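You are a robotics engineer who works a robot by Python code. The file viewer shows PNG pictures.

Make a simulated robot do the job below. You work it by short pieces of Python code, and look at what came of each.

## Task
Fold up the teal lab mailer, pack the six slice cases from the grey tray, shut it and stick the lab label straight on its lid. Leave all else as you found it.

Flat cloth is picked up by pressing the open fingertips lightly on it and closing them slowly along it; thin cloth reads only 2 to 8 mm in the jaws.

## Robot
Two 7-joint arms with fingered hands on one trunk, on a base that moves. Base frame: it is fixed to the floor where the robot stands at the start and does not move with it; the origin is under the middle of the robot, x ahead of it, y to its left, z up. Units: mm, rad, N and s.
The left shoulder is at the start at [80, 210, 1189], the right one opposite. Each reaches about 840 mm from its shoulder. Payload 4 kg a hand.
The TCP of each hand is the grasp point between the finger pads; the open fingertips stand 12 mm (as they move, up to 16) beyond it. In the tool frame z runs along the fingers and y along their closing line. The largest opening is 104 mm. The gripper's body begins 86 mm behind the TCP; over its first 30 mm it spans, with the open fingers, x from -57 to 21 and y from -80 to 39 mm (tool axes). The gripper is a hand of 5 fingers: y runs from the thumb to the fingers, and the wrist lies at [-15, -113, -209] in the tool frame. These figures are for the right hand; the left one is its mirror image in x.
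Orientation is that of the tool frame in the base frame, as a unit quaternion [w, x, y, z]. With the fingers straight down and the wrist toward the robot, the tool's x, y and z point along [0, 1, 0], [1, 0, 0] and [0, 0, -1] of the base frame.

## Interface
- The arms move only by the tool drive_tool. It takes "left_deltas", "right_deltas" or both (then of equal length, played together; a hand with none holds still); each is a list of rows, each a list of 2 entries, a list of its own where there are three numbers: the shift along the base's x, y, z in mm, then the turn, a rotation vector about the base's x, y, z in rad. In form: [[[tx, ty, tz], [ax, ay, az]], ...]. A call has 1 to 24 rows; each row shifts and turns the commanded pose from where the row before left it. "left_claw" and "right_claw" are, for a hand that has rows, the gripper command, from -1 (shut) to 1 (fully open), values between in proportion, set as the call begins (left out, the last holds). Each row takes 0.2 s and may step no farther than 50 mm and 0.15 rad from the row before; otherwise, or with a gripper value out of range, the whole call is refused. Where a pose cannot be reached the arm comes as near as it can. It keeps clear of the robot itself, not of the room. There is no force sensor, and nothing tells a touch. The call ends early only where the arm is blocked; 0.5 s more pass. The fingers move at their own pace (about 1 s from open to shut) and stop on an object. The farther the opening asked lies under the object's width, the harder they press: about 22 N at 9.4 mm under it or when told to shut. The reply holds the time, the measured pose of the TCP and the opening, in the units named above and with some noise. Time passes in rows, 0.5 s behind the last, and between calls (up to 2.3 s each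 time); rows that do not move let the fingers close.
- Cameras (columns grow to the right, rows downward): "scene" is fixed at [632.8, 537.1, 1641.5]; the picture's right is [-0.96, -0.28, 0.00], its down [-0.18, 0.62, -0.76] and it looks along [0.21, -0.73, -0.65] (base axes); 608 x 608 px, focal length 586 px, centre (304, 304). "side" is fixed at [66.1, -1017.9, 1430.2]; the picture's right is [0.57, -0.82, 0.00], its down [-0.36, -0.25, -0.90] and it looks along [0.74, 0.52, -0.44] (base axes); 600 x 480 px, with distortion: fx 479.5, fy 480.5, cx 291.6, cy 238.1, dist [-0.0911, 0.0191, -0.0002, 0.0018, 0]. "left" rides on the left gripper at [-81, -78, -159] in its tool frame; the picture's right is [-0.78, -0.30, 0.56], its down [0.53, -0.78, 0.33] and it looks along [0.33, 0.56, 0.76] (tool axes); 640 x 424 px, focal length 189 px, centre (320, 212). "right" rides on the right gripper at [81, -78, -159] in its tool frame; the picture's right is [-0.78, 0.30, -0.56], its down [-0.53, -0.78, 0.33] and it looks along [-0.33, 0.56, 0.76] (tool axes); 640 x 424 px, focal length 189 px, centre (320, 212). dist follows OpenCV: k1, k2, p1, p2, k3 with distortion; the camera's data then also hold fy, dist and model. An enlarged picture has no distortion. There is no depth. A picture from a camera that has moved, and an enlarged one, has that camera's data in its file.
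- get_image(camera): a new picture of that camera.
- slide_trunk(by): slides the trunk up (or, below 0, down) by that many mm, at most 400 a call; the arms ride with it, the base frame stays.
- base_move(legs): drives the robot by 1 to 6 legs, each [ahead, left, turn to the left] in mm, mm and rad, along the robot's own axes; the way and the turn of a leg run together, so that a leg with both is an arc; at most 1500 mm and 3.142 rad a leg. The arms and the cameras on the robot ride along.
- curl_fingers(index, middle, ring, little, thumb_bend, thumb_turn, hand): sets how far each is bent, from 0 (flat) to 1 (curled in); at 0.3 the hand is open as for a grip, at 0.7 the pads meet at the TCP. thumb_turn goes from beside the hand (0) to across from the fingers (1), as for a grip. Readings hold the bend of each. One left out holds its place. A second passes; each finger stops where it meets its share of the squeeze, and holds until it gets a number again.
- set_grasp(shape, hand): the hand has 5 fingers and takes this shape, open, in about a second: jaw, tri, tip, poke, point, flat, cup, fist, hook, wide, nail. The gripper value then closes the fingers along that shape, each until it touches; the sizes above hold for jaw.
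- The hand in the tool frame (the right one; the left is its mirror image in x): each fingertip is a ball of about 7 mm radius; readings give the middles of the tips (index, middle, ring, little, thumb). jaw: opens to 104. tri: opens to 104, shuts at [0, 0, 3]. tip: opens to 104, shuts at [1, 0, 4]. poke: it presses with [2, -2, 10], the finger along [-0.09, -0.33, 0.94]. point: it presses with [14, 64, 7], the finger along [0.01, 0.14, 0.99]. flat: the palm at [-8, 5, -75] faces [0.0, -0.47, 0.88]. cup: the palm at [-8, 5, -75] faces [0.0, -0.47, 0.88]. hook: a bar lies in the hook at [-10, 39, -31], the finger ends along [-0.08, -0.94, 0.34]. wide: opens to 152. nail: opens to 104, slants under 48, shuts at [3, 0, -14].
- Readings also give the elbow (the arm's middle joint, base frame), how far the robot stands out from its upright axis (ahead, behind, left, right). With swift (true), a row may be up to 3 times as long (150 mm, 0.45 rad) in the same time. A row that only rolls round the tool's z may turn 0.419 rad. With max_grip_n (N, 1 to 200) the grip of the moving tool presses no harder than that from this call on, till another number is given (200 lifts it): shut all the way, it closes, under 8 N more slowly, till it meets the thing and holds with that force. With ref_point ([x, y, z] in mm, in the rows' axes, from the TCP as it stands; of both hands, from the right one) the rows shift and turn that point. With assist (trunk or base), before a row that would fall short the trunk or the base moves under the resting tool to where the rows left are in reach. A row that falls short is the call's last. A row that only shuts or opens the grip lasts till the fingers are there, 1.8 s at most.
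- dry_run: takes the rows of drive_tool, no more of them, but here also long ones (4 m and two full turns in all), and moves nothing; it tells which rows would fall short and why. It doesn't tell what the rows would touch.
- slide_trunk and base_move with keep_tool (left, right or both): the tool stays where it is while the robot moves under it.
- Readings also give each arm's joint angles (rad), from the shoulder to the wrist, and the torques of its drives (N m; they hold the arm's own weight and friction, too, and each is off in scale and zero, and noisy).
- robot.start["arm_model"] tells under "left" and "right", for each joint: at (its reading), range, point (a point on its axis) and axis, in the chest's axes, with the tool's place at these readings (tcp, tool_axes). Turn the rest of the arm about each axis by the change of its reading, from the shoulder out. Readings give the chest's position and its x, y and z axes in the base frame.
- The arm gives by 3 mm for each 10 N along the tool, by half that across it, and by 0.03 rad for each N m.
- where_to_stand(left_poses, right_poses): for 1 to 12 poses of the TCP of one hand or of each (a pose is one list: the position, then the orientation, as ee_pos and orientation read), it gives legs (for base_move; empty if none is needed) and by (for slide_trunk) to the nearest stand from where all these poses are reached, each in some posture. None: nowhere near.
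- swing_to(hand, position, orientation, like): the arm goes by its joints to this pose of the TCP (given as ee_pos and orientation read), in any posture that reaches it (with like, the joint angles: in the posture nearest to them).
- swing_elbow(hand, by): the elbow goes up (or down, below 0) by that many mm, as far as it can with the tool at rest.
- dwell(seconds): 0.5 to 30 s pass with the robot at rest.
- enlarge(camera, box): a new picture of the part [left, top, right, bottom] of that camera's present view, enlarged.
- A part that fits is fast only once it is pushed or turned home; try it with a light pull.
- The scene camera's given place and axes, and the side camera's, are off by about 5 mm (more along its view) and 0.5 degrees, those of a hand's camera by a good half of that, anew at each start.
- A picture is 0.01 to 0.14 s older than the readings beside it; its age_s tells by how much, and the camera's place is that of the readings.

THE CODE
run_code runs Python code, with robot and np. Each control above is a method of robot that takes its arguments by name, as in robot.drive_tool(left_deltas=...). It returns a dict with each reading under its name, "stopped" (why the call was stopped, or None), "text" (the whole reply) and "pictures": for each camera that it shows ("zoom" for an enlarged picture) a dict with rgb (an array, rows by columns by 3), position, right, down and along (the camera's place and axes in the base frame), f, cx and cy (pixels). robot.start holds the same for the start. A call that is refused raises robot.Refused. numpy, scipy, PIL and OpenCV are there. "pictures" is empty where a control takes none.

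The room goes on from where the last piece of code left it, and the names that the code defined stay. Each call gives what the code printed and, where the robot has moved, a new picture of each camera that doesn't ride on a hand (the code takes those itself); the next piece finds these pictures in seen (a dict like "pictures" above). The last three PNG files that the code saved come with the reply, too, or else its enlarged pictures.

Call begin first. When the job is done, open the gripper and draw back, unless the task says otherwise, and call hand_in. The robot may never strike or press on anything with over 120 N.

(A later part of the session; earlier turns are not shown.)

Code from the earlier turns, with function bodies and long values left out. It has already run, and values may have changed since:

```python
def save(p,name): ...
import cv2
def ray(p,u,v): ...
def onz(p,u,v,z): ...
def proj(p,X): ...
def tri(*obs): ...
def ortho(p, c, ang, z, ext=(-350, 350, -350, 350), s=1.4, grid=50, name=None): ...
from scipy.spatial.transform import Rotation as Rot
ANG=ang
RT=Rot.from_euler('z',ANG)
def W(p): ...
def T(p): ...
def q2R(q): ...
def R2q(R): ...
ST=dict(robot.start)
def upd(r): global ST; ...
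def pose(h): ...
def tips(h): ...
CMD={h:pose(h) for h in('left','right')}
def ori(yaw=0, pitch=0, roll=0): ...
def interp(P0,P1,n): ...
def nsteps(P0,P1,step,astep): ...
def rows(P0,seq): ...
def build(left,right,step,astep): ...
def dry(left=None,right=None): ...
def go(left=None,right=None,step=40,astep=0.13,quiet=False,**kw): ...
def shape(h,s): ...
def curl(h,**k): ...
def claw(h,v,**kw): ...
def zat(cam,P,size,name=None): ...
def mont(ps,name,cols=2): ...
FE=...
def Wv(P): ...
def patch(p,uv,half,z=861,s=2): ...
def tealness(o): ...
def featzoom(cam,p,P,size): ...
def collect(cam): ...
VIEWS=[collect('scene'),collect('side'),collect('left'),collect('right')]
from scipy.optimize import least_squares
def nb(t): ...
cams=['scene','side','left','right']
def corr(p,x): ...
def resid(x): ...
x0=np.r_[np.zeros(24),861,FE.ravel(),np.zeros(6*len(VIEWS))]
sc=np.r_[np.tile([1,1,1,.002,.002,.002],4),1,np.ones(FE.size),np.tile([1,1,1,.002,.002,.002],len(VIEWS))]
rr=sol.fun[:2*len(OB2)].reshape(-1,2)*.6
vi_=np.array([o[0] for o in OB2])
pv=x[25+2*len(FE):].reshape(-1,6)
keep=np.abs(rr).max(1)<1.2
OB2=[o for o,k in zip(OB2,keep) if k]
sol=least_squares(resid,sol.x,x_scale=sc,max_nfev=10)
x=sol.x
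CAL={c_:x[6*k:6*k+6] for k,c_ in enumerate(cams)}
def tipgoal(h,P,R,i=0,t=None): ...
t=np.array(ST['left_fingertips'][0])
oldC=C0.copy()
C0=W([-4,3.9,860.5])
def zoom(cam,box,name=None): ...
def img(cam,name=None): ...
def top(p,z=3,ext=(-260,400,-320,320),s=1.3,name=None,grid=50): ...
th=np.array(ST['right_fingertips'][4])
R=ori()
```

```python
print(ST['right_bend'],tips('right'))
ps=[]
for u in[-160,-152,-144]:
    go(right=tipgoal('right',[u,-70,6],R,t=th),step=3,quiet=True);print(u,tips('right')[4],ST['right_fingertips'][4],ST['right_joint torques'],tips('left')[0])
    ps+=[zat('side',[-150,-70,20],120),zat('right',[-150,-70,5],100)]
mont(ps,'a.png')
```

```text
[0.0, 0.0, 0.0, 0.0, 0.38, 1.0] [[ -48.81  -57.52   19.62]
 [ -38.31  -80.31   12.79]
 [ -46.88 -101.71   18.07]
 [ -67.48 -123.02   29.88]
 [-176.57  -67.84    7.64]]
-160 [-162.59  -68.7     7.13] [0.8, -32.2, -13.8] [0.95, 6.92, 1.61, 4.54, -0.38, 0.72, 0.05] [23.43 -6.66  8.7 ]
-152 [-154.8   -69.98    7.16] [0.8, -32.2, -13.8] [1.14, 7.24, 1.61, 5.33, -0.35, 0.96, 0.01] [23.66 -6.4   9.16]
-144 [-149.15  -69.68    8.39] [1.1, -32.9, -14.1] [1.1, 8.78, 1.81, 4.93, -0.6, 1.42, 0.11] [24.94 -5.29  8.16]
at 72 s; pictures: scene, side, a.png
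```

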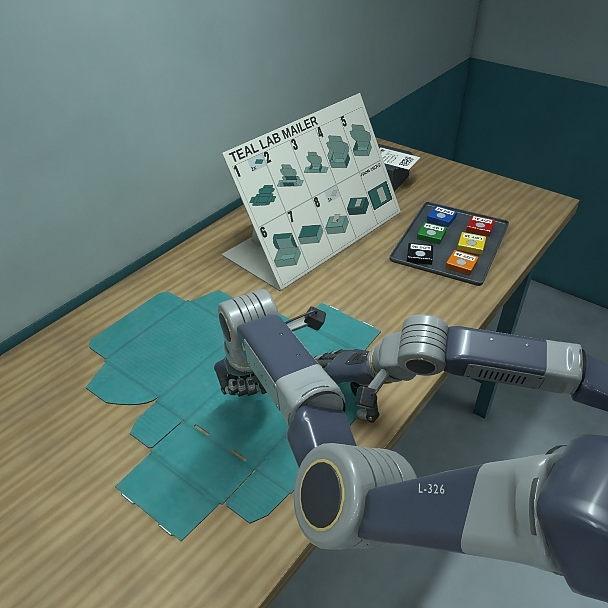

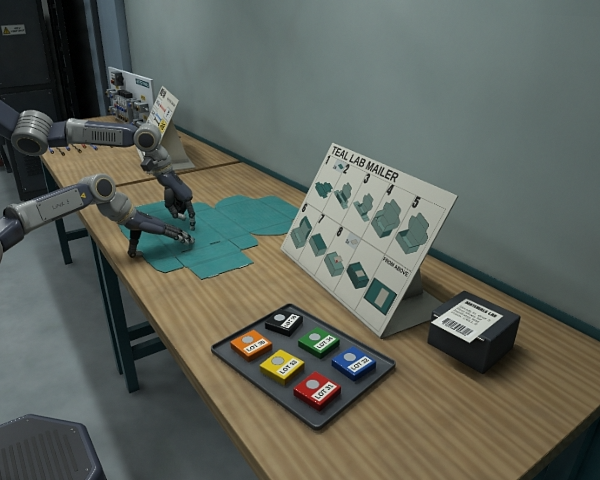

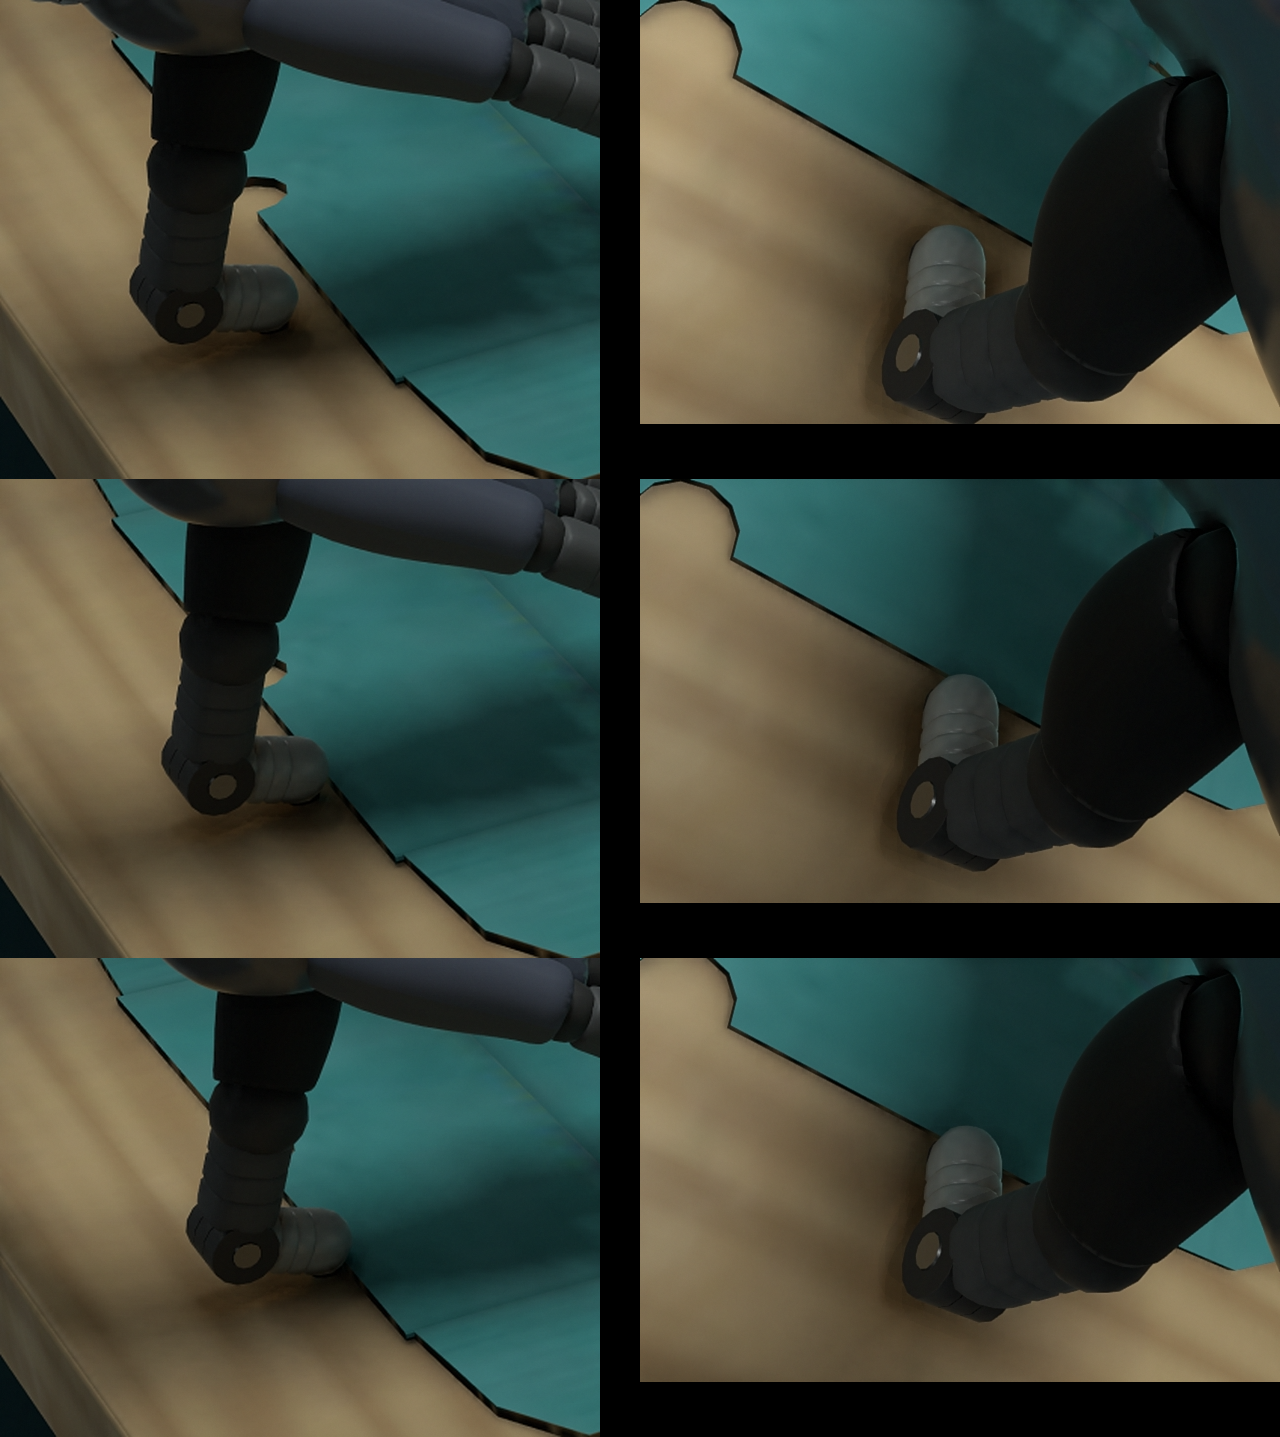

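```python
ps=[]
for u,z in[(-144,12),(-143,22)]:
    go(right=tipgoal('right',[u,-70,z],R,t=th),step=3,quiet=True);print(u,tips('right')[4],ST['right_fingertips'][4],ST['right_joint torques'],tips('left')[0])
    ps+=[zat('side',[-150,-70,20],120),zat('right',[-150,-70,15],100)]
mont(ps,'a.png')
```

```text
-144 [-148.13  -69.63   10.44] [1.1, -32.9, -14.1] [0.8, 9.75, 1.84, 7.52, -0.68, 1.65, 0.15] [25.54 -3.82  9.31]
-143 [-145.35  -70.44   22.48] [0.2, -31.0, -14.3] [0.73, 8.65, 1.38, 6.66, -0.29, 0.81, 0.02] [25.51 -3.37  9.64]
at 74 s; pictures: scene, side, a.png
```

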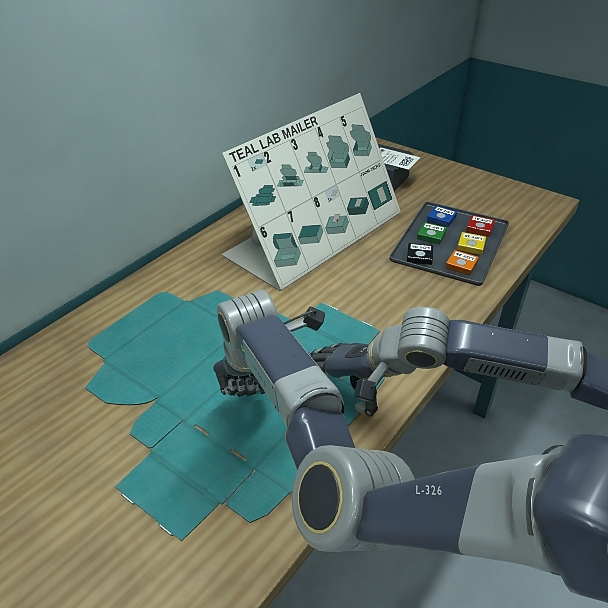

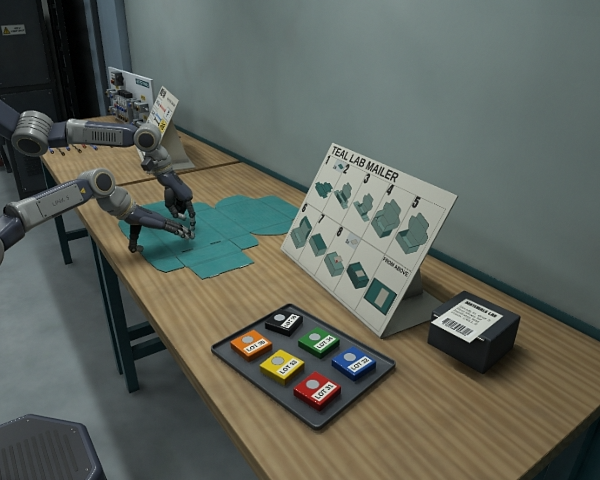

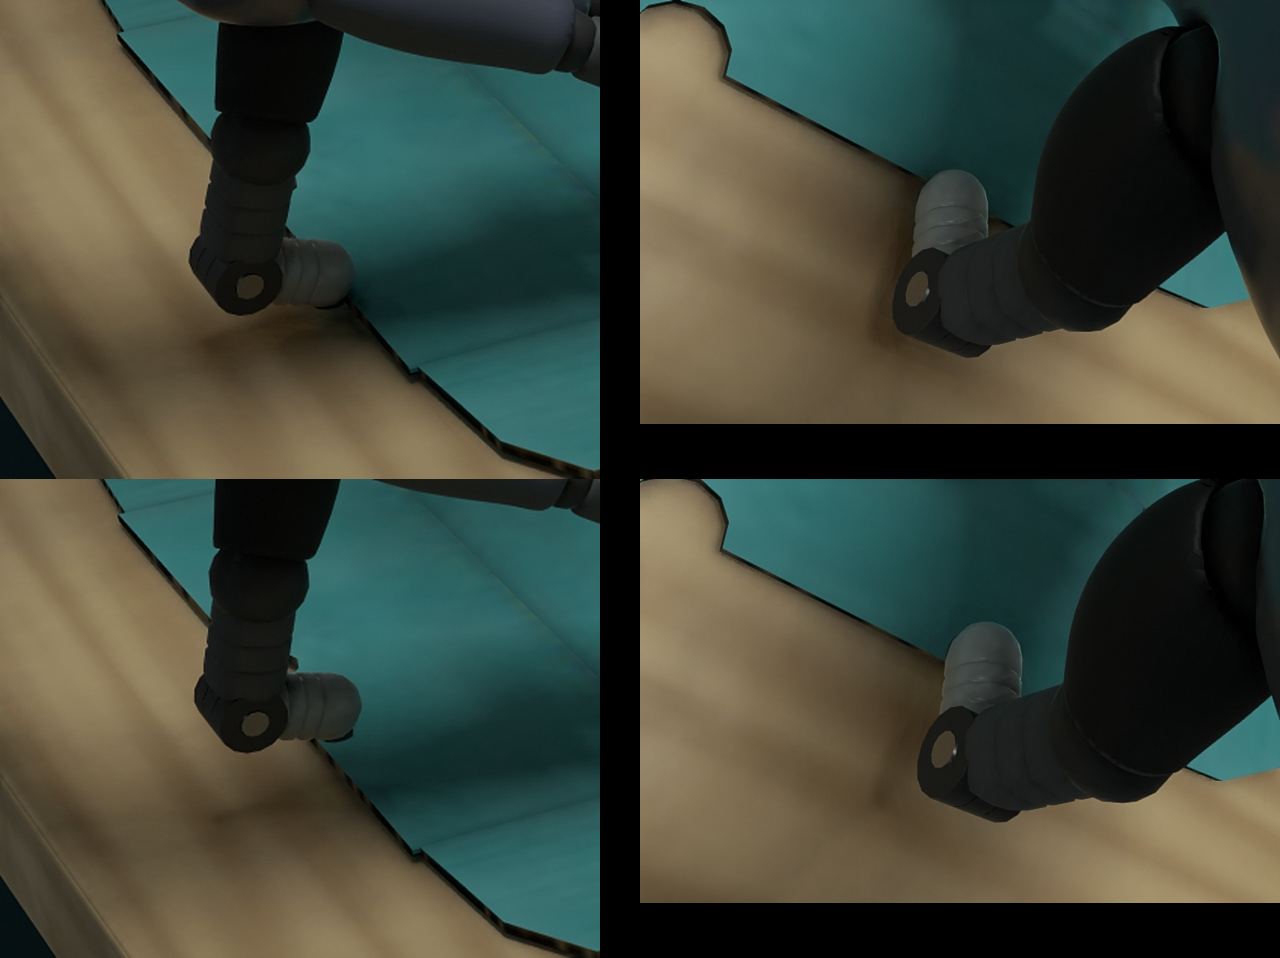

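```python
go(right=[(CMD['right'][0]+[-10,0,60],None),([-250,-330,130],ori())],left=[(CMD['left'][0]+[0,0,70],None)])
shape('left','jaw');shape('right','flat')
def base(legs,**k):
    r=upd(robot.base_move(legs=[[float(x) for x in l] for l in legs],**k))
    for h in CMD: CMD[h]=pose(h)
    print('robot',T([*ST['robot x, y, heading'][:2],0])[:2],np.degrees(ST['robot x, y, heading'][2]-ANG));return r
def trunk(by,**k):
    r=upd(robot.slide_trunk(by=by,**k))
    for h in CMD: CMD[h]=pose(h)
    print('chest z',ST['chest position'][2]);return r
base([[-130,-8,-0.014]])
go(left=([20,30,60],ori(-75)))
print(tips('left'))
p=img('scene');top(p,name='a.png');img('left','b.png')
```

```text
left at [-21.83  37.04  97.1 ] err [-1.43 -0.52  4.59] aerr [0. 0. 0.] w 96.2
right at [-250.12 -328.82  129.1 ] err [-0.12  1.18 -0.9 ] aerr [ 0.3 -0.2 -0. ] w 113.6
robot [-754.82   -9.75] 0.5372057100155254

{'left': array([-77.79,  23.49,  80.  ])}
Traceback (most recent call last):
  File "code18", line 12, in <module>
    go(left=([20,30,60],ori(-75)))
    ~~^^^^^^^^^^^^^^^^^^^^^^^^^^^^
  File "code8", line 39, in go
    print({h:pose(h)[0] for h in seq}); raise RuntimeError('stopped')
                                        ^^^^^^^^^^^^^^^^^^^^^^^^^^^^^
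RuntimeError: stopped
at 82 s; pictures: scene, side
```

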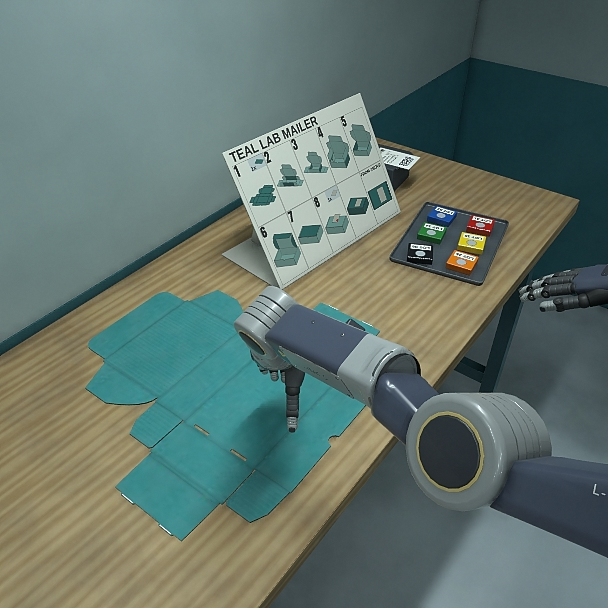

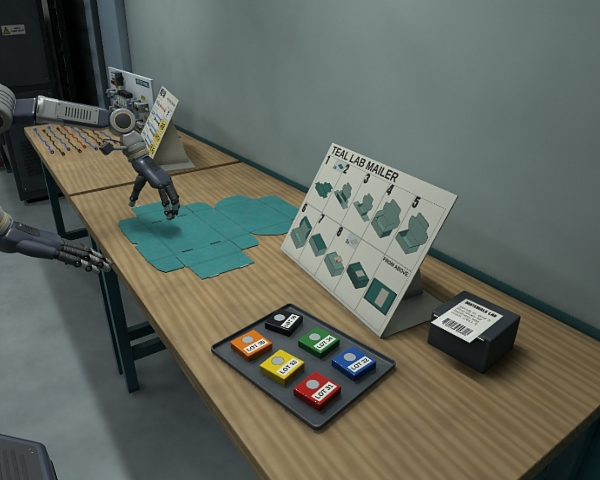

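```python
print([l for l in ST['text'].split('\n') if 'short' in l or 'row' in l])
AM=robot.start['arm_model']
def chestT():
    return T(ST['chest position']),RT.inv()*Rot.from_matrix(np.array(ST['chest axes']).T)
def fk(h,q,ch=None):
    m=AM[h];R=np.eye(3);t=np.zeros(3);pts=[];axs=[]
    for i in range(7):
        a=np.array(m['axis'][i]);a/=np.linalg.norm(a);p=np.array(m['point'][i])
        pts.append(R@p+t);axs.append(R@a)
        Ri=cv2.Rodrigues(a*(q[i]-m['at'][i]))[0]
        t=t+R@(p-Ri@p);R=R@Ri
    P=R@np.array(m['tcp'])+t;Rt=R@np.array(m['tool_axes']).T
    cp,cR=ch or chestT();M=cR.as_matrix()
    return M@P+cp,M@Rt,np.array(pts)@M.T+cp,np.array(axs)@M.T
for h in CMD:
    P,Rm,pts,_=fk(h,ST[h+'_joint angles']);print(h,P-pose(h)[0],np.degrees((Rot.from_matrix(Rm)*pose(h)[1].inv()).as_rotvec()),pts[3]-T(ST[h+'_elbow']))
    print('links',np.linalg.norm(pts[3]-pts[1]),np.linalg.norm(pts[5]-pts[3]),'wrist in tool',(pts[5]-P)@Rm,(pts[6]-P)@Rm)
def ik(h,P,q0=None,ch=None,it=60):
    ch=ch or chestT();q=np.array(ST[h+'_joint angles'] if q0 is None else q0,float);lim=np.array(AM[h]['range']);Rg=P[1].as_matrix()
    for k in range(it):
        p,Rm,pts,ax=fk(h,q,ch);e=np.r_[(P[0]-p)/200,cv2.Rodrigues(Rg@Rm.T)[0].ravel()]
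        if np.linalg.norm(e)<2e-3: break
        J=np.vstack([np.cross(ax,p-pts).T/200,ax.T]);w=np.ones(7)
        for _ in range(3):
            Jw=J*w;dq=w*(Jw.T@np.linalg.solve(Jw@Jw.T+.003*np.eye(6),e))
            bad=((q>=lim[:,1]-.03)&(dq>0))|((q<=lim[:,0]+.03)&(dq<0))
            if not bad.any(): break
            w[bad]=0
        q=np.clip(q+dq*min(1,.3/max(1e-9,np.abs(dq).max())),lim[:,0]+.02,lim[:,1]-.02)
    return q,np.linalg.norm(e[:3])*200,np.degrees(np.linalg.norm(e[3:]))
def ch_at(u,v=0,z=478,yaw=0): return np.array([u,v,z],float),Rot.from_euler('z',yaw,degrees=True)
for u in(-700,-640,-580):
  for z in(420,480,560):
    print(u,z,[np.round(ik('left',P,ch=ch_at(u,0,z))[1:]) for P in[([20,30,10],ori(-75)),([-130,30,10],ori(-75))]],[np.round(ik('right',tipgoal('right',X,R_,1),ch=ch_at(u,0,z))[1:]) for X,R_ in[([-290,-60,-15],ori(50,28)),([-240,-60,60],ori(50,10))]])
print(ST['trunk travel left (down, up)'],chestT()[0])
```

```text
['left hand out of reach, approached as far as the arm can: row 4 (row 4: joint 4 at its end (1 is at the shoulder); short by 25.0 mm and 0.105 rad)']
left [-2.12 -0.81  2.11] [-0.04 -0.13 -0.07] [ 1.19 -1.37 -1.02]
links 300.74017866008825 300.67412188437163 wrist in tool [  15.05 -113.41 -209.25] [  15.07  -71.28 -153.34]
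right [-1.86 -0.74  0.99] [-0.07 -0.22  0.01] [ 1.14 -0.78  0.88]
links 300.68686102744493 300.64001122938384 wrist in tool [ -14.92 -113.47 -209.26] [ -14.98  -71.36 -153.34]
-700 420 [array([31.,  9.]), array([0., 0.])] [array([0., 0.]), array([0., 0.])]
-700 480 [array([45., 12.]), array([0., 0.])] [array([0., 0.]), array([0., 0.])]
-700 560 [array([71., 16.]), array([0., 0.])] [array([0., 0.]), array([0., 0.])]
-640 420 [array([4., 1.]), array([0., 0.])] [array([0., 0.]), array([0., 0.])]
-640 480 [array([15.,  4.]), array([0., 0.])] [array([0., 0.]), array([0., 0.])]
-640 560 [array([38.,  9.]), array([0., 0.])] [array([0., 0.]), array([0., 0.])]
-580 420 [array([0., 0.]), array([0., 0.])] [array([0., 0.]), array([0., 0.])]
-580 480 [array([0., 0.]), array([0., 0.])] [array([0., 0.]), array([0., 0.])]
-580 560 [array([9., 2.]), array([0., 0.])] [array([0., 0.]), array([0., 0.])]
[-714.0, 126.0] [-748.32  -14.11  479.1 ]
at 82 s; pictures: none, as the robot has not moved
```

```python
def go(left=None,right=None,step=40,astep=0.13,quiet=False,**kw):
    seq=build(left,right,step,astep);N=len(next(iter(seq.values())))
    for i in range(0,N,24):
        a={h+'_deltas':rows(CMD[h],s[i:i+24]) for h,s in seq.items()}
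        r=upd(robot.drive_tool(**a,**kw))
        for h,s in seq.items(): CMD[h]=s[i:i+24][-1]
        if r.get('stopped') or 'short' in r['text']:
            print([l for l in r['text'].split('\n') if 'short' in l or 'row' in l or 'block' in l])
            for h in seq: CMD[h]=pose(h)
            print({h:pose(h)[0] for h in seq}); raise RuntimeError('stopped')
    if not quiet:
        for h in seq:
            p,R=pose(h);print(h,'at',p,'err',p-CMD[h][0],'aerr',np.degrees((R*CMD[h][1].inv()).as_rotvec()).round(1),'w',ST[h+'_gripper_width'])
    return r
base([[150,10,-0.009]])
go(left=([10,0,40],ori(-70)))
print(tips('left'))
go(left=([10,0,10],ori(-70)),step=10);print(tips('left'),ST['left_joint torques'])
go(left=([-145,0,10],ori(-70)),step=15);print(tips('left'),ST['left_joint torques'])
p=img('scene');top(p,ext=(-400,300,-320,320),name='a.png');img('left','b.png')
```

```text
robot [-604.54   -3.61] 0.1361352534239488
left at [ 8.08 -2.68 40.4 ] err [-1.92 -2.68  0.4 ] aerr [-0.1 -0.  -0. ] w 96.8
[[ 22.62 -60.28  37.72]
 [ 38.26 -54.71  37.12]
 [ 55.58 -49.37  40.52]
 [ 66.21 -39.41  58.11]
 [-12.47  54.21  37.78]]
left at [ 7.7  -1.12 12.5 ] err [-2.3  -1.12  2.5 ] aerr [-0.4 -0.2  0.1] w 96.8
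[[ 22.36 -58.7   10.17]
 [ 37.98 -53.1    9.57]
 [ 55.28 -47.71  12.98]
 [ 65.86 -37.63  30.54]
 [-12.97  55.72   9.52]] [0.06, 11.39, 0.01, 8.68, 0.44, 0.2, -0.13]
left at [-146.07   -2.06   13.  ] err [-1.07 -2.06  3.  ] aerr [-0.3 -0.5  0.4] w 101.1
[[-131.05  -59.56   10.63]
 [-115.45  -53.86   10.14]
 [ -98.21  -48.37   13.65]
 [ -87.62  -38.41   31.39]
 [-167.06   54.66   10.02]] [-0.73, 5.49, -0.66, 8.51, 0.56, -0.27, -0.05]
at 91 s; pictures: scene, side, a.png, b.png
```

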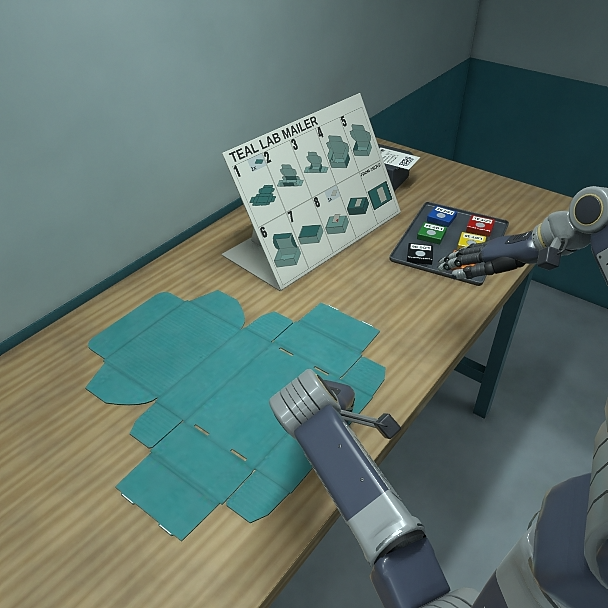

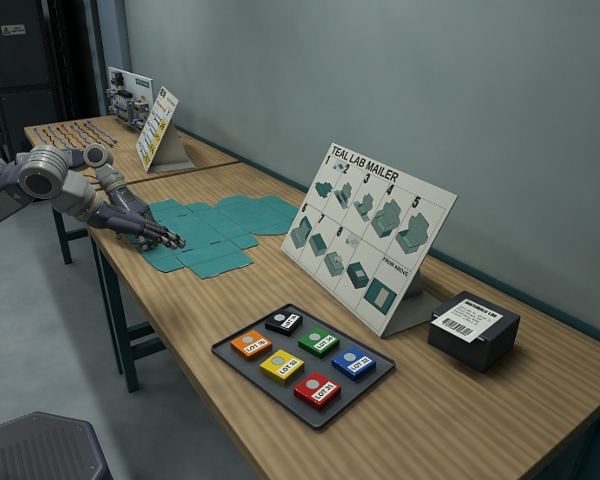

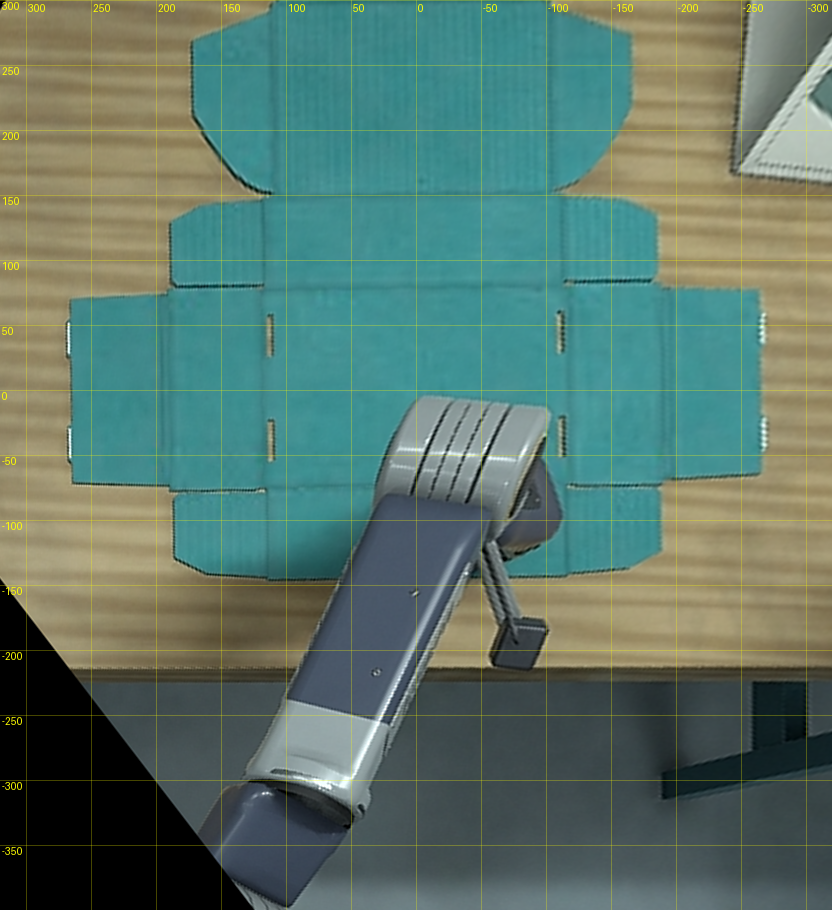

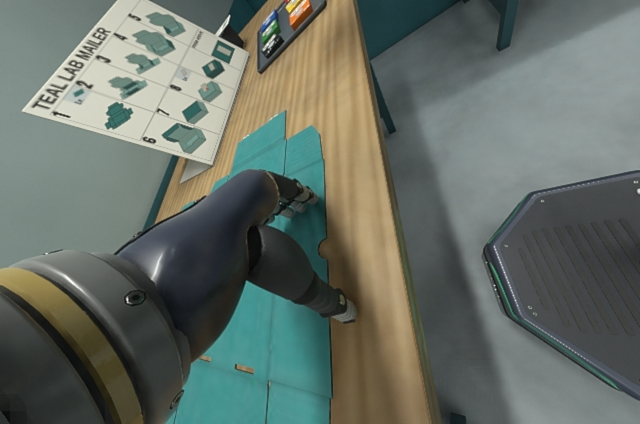

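```python
def force(h,tau0):
    p,Rm,pts,ax=fk(h,ST[h+'_joint angles']);J=np.cross(ax,p-pts)/1000
    return -np.linalg.lstsq(J,np.array(ST[h+'_joint torques'])-tau0,rcond=None)[0]
go(left=[([-145,0,40],None),([10,0,40],None),([10,0,18],None)]);tau0=np.array(ST['left_joint torques'])
for z in(10,7,4):
    go(left=([10,0,z],None),step=5,quiet=True);print(z,pose('left')[0],force('left',tau0))
go(left=([-25,0,4],None),step=8);print(tips('left'),force('left',tau0))
p=img('scene');top(p,ext=(-400,300,-320,320),name='a.png')
```

```text
left at [ 7.63 -2.32 20.2 ] err [-2.37 -2.32  2.2 ] aerr [0.  0.3 0.1] w 101.5
10 [ 9.85 -2.54 13.4 ] [-1.45  0.92  3.72]
7 [ 7.83 -2.03 12.6 ] [-2.14  1.46  7.27]
4 [ 8.77 -3.06 13.3 ] [-3.25  3.1  14.68]
left at [-22.13  -1.53  11.9 ] err [ 2.87 -1.53  7.9 ] aerr [-0.9 -0.8  0.4] w 95.8
[[ -7.11 -59.04  10.23]
 [  9.8  -57.14   9.85]
 [ 25.72 -47.83  13.33]
 [ 37.31 -37.26  31.64]
 [-42.86  54.2    9.41]] [-0.94  1.51 15.1 ]
at 97 s; pictures: scene, side, a.png
```

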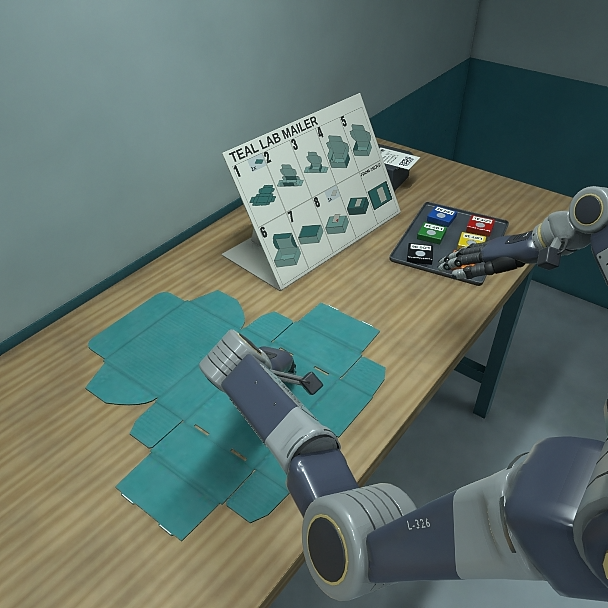

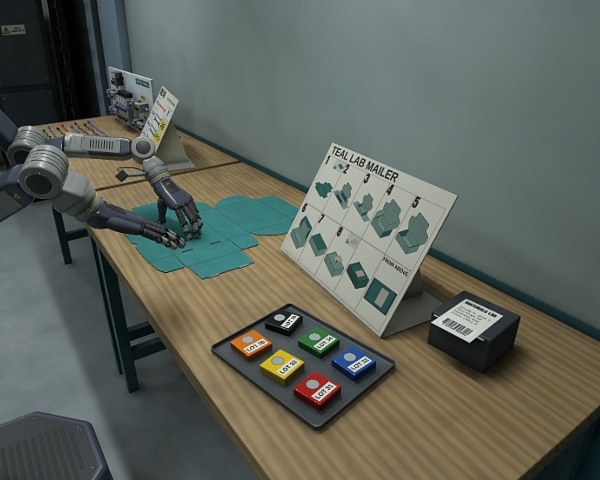

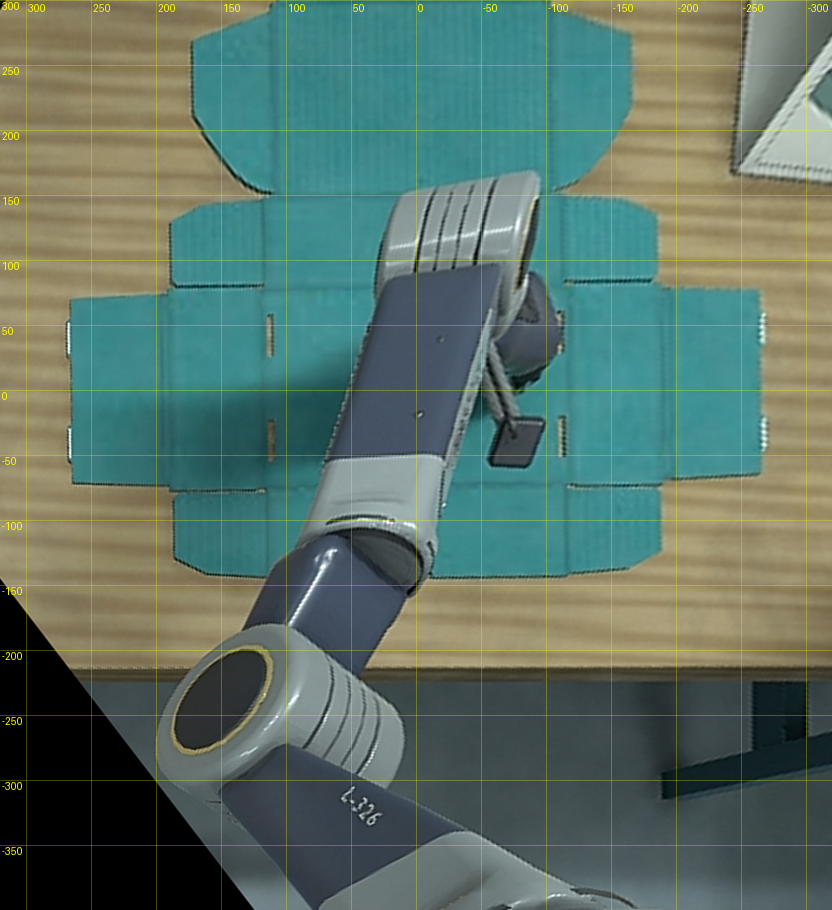

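```python
go(left=([-25,0,70],None));shape('left','flat');upd(robot.dwell(seconds=1));print(ST['left_fingertips'])
TF={'right':np.array([-10.2,106.1,-18.7]),'left':np.array([10.2,106.1,-18.7])}
def flat(h,P,R): return tipgoal(h,P,R,t=TF[h])
R=ori(-20,8)
go(left=[flat('left',[40,0,50],R),flat('left',[40,0,18],R)]);tau0=np.array(ST['left_joint torques'])
for z in(9,5,2):
    go(left=flat('left',[40,0,z],R),step=5,quiet=True);print(z,tips('left')[:3,2],force('left',tau0))
go(left=flat('left',[0,0,2],R),step=8);print(tips('left'),force('left',tau0))
p=img('scene');top(p,ext=(-400,300,-320,320),name='a.png')
```

```text
left at [-25.58  -0.92  71.7 ] err [-0.58 -0.92  1.7 ] aerr [0.  0.  0.1] w 96.4
[[-11.7, 95.5, -25.6], [11.0, 106.6, -19.0], [33.2, 96.6, -23.8], [53.6, 72.7, -31.6], [-39.8, 56.1, -46.8]]
left at [-60.29  24.21 -14.2 ] err [-0.51 -1.25  1.08] aerr [-0.2 -0.   0.2] w 96.1
9 [16.66 12.42 14.89] [-1.28  0.59  0.55]
5 [13.29  9.1  11.57] [-0.36 -0.06  0.48]
2 [11.13  7.56  9.63] [-3.56  1.    5.05]
left at [-102.05   25.86  -27.2 ] err [-2.28  0.4   4.08] aerr [-0.  -0.4  0.1] w 96.1
[[-20.74 -16.14  12.  ]
 [ -2.6    0.16   8.77]
 [ -4.16  25.61  10.45]
 [-19.11  53.79  16.71]
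 [-69.87 -28.24  27.2 ]] [-1.4   1.37  6.3 ]
at 105 s; pictures: scene, side, a.png
```

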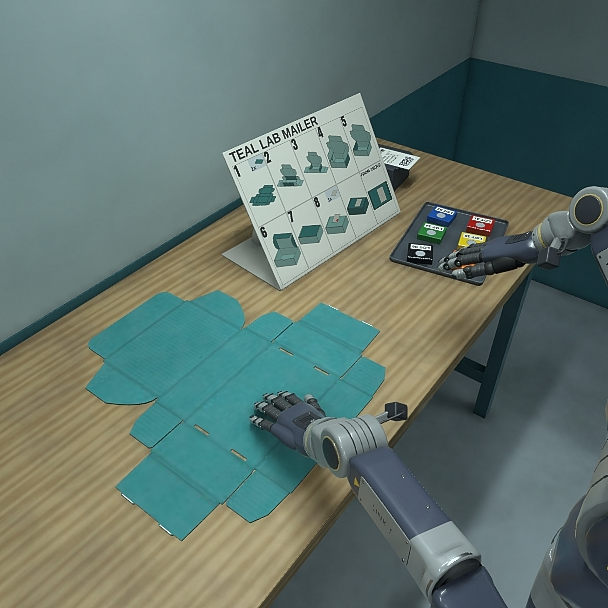

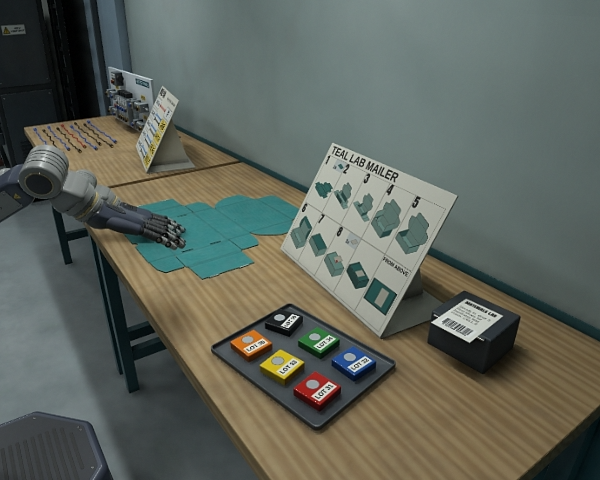

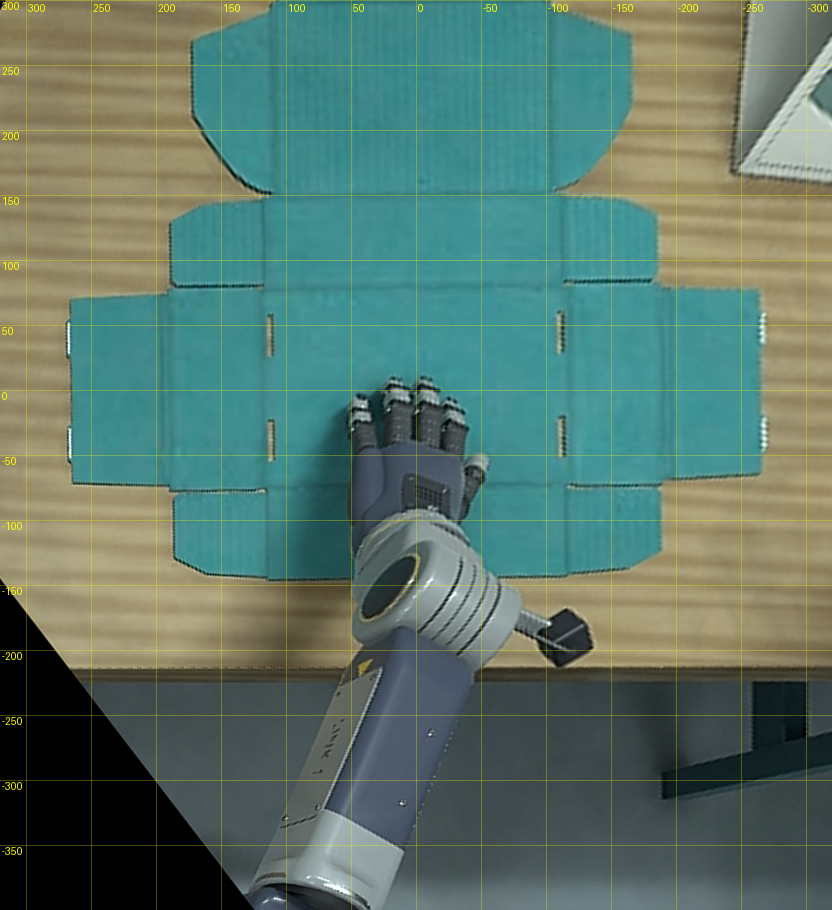

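```python
go(left=flat('left',[0,100,90],R));shape('left','point');shape('right','point');upd(robot.dwell(seconds=1.5));print(ST['left_fingertips'],ST['right_fingertips'])
TP={'right':np.array([14.,64,0]),'left':np.array([-14.,64,0])}
def pt(h,P,R): return tipgoal(h,P,R,t=TP[h])
R=ori(0,-15)
go(left=[pt('left',[92,228,60],R),pt('left',[92,228,14],R)],right=[pt('right',[96,-228,60],R),pt('right',[96,-228,14],R)])
go(left=pt('left',[92,228,4.5],R),right=pt('right',[96,-228,5.5],R),step=5);print(tips('left')[0],tips('right')[0])
go(left=pt('left',[45,228,4.5],R),right=pt('right',[45,-228,5.5],R),step=8);print(tips('left')[0],tips('right')[0])
p=img('scene');top(p,ext=(-400,300,-320,320),name='a.png')
```

```text
left at [-103.36  123.9    56.8 ] err [-3.58 -1.56  0.08] aerr [0.2 0.2 0.2] w 96.1
[[-12.2, 63.7, 0.0], [8.9, -7.3, -56.8], [25.3, -9.5, -63.0], [37.3, -9.5, -67.5], [-17.7, 30.8, -26.2]] [[13.9, 62.1, -0.2], [-10.0, -6.6, -56.9], [-25.1, -8.7, -63.1], [-36.7, -10.7, -66.4], [18.0, 30.8, -25.8]]
left at [ 29.48 240.52  31.6 ] err [-0.7  -1.48  1.04] aerr [0.1 0.1 0. ] w 96.1
right at [  31.79 -242.29   31.4 ] err [-2.39 -0.29  0.84] aerr [-0.1 -0.1 -0.1] w 0.0
left at [ 28.96 240.75  23.1 ] err [-1.22 -1.25  2.04] aerr [0.1 0.1 0. ] w 96.1
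right at [  31.41 -242.12   22.9 ] err [-2.77 -0.12  0.84] aerr [-0.1 -0.1 -0.1] w 0.0
[ 90.46 228.61   6.45] [  91.49 -228.35    7.06]
left at [-18.14 240.14  24.4 ] err [-1.32 -1.86  3.34] aerr [ 0.1 -0.   0. ] w 0.0
right at [ -18.8  -241.35   23.7 ] err [-1.98  0.65  1.64] aerr [ 0.1 -0.1  0. ] w 96.0
[ 42.75 226.2    8.19] [  41.4  -228.4     7.71]
at 116 s; pictures: scene, side, a.png
```

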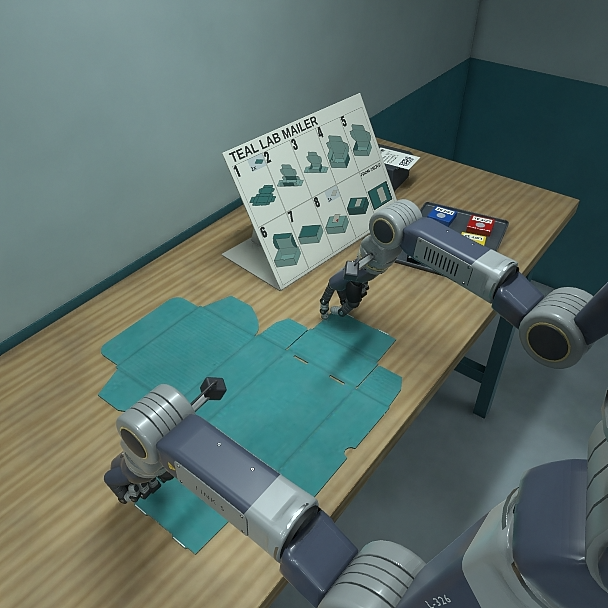

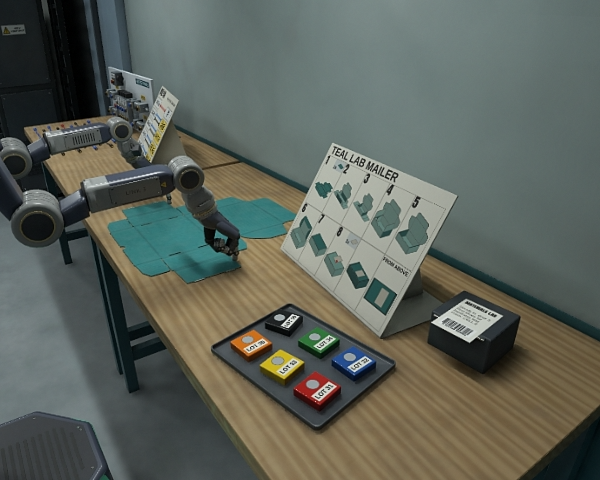

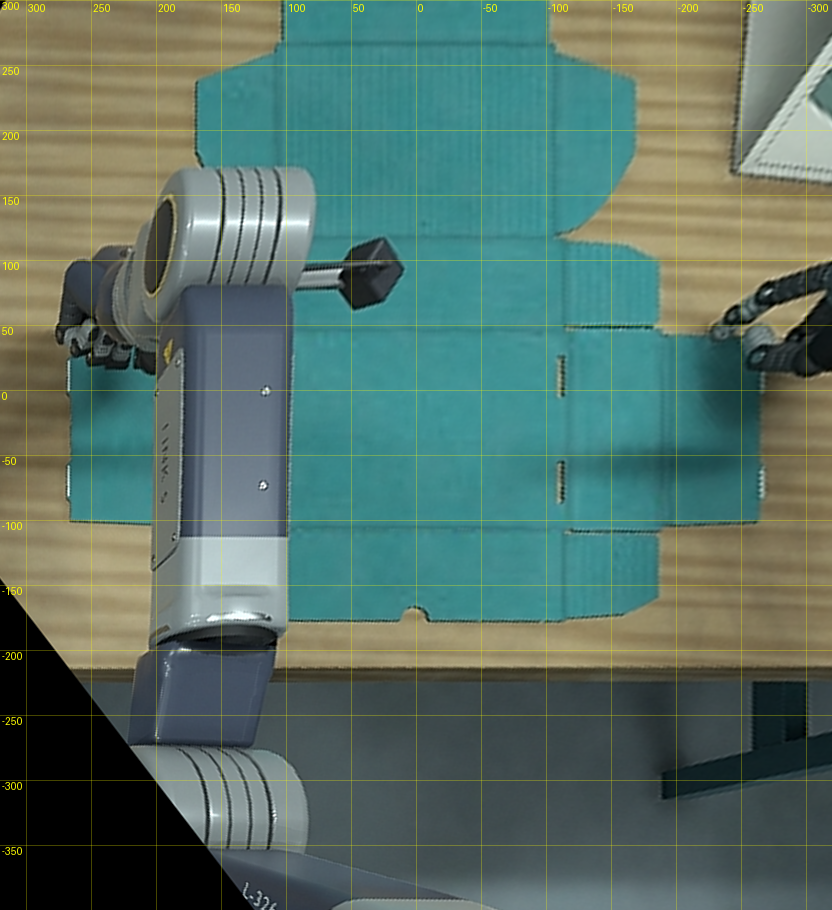

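```python
print(ST['left_fingertips'],ST['right_fingertips'])
mont([zat('side',[42,-228,10],100),zat('right',[42,-228,5],80),zat('scene',[42,-228,10],100),zat('left',[42,228,5],80)],'a.png')
```

```text
[[-14.0, 63.0, -0.1], [8.9, -7.3, -56.8], [25.3, -9.5, -63.0], [37.3, -9.5, -67.5], [-17.7, 30.8, -26.2]] [[12.9, 62.3, 0.0], [-10.0, -6.6, -56.9], [-25.1, -8.7, -63.1], [-36.7, -10.7, -66.4], [18.0, 30.8, -25.8]]
at 116 s; pictures: a.png
```

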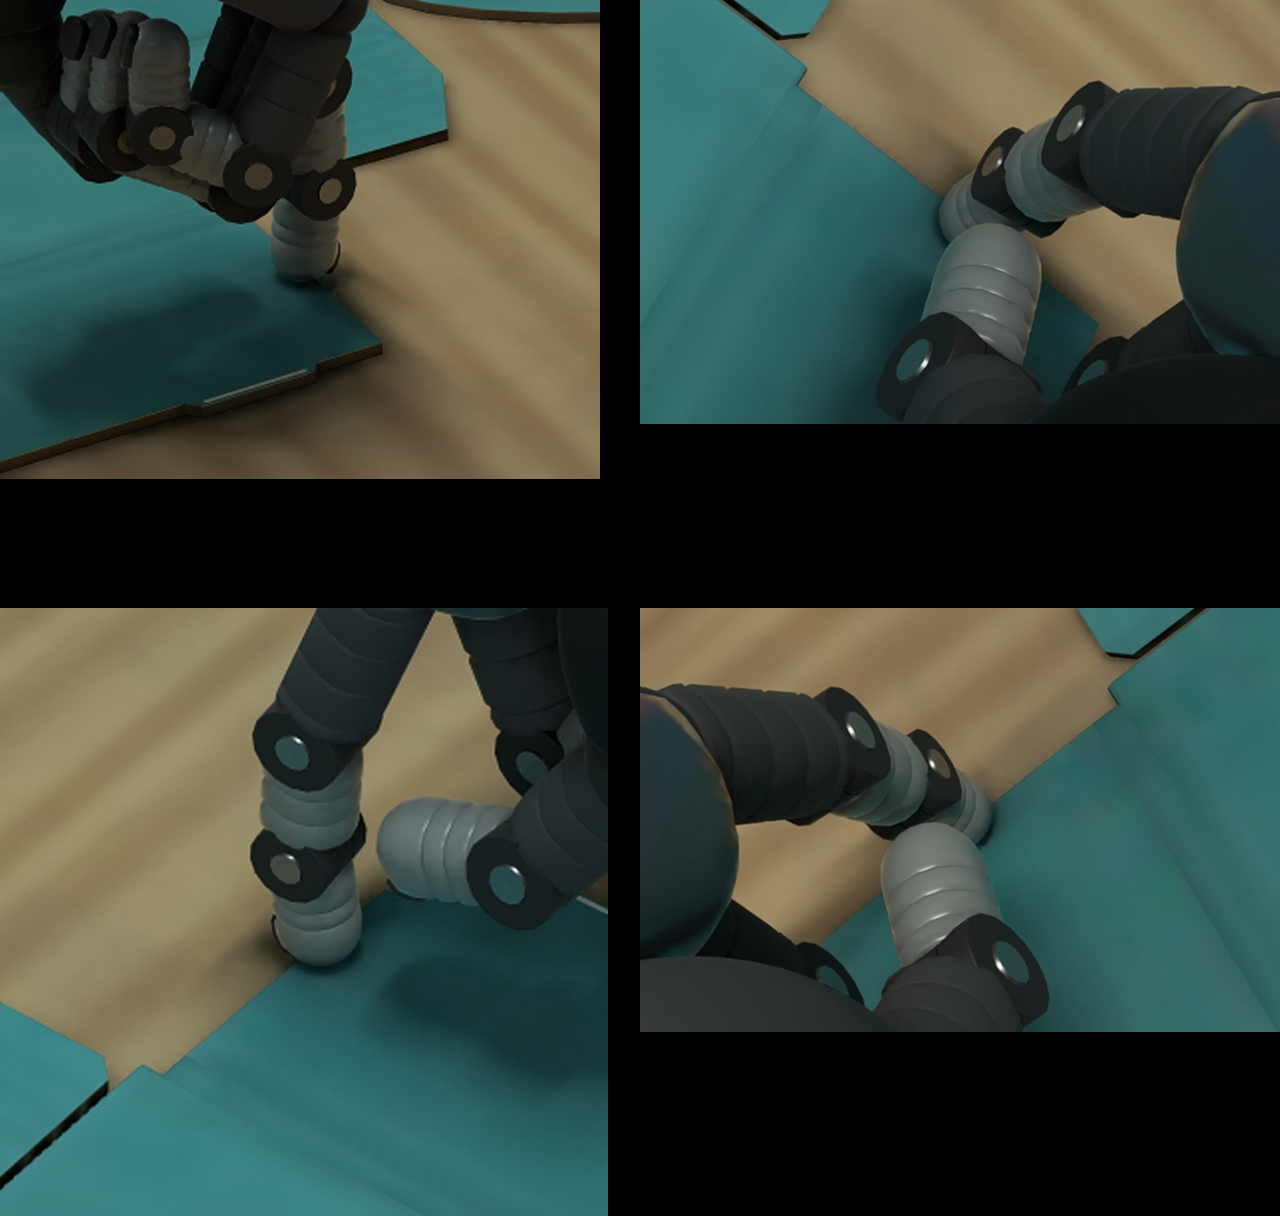

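```python
go(left=pt('left',[25,228,4.5],R),right=pt('right',[25,-228,5.5],R),step=5);print(tips('left')[0],tips('right')[0])
mont([zat('side',[22,-228,10],100),zat('right',[22,-228,5],80),zat('scene',[22,-228,10],100),zat('left',[22,228,5],80)],'a.png')
p=img('scene');top(p,ext=(-300,100,-320,320),name='b.png')
```

```text
left at [-38.29 240.44  23.7 ] err [-1.47 -1.56  2.64] aerr [ 0.2 -0.2  0. ] w 96.0
right at [ -38.87 -242.63   24.9 ] err [-2.06 -0.63  2.84] aerr [ 0.  -0.1 -0.1] w 96.0
[ 21.32 227.6    8.1 ] [  21.23 -228.75    9.57]
at 117 s; pictures: scene, side, a.png, b.png
```

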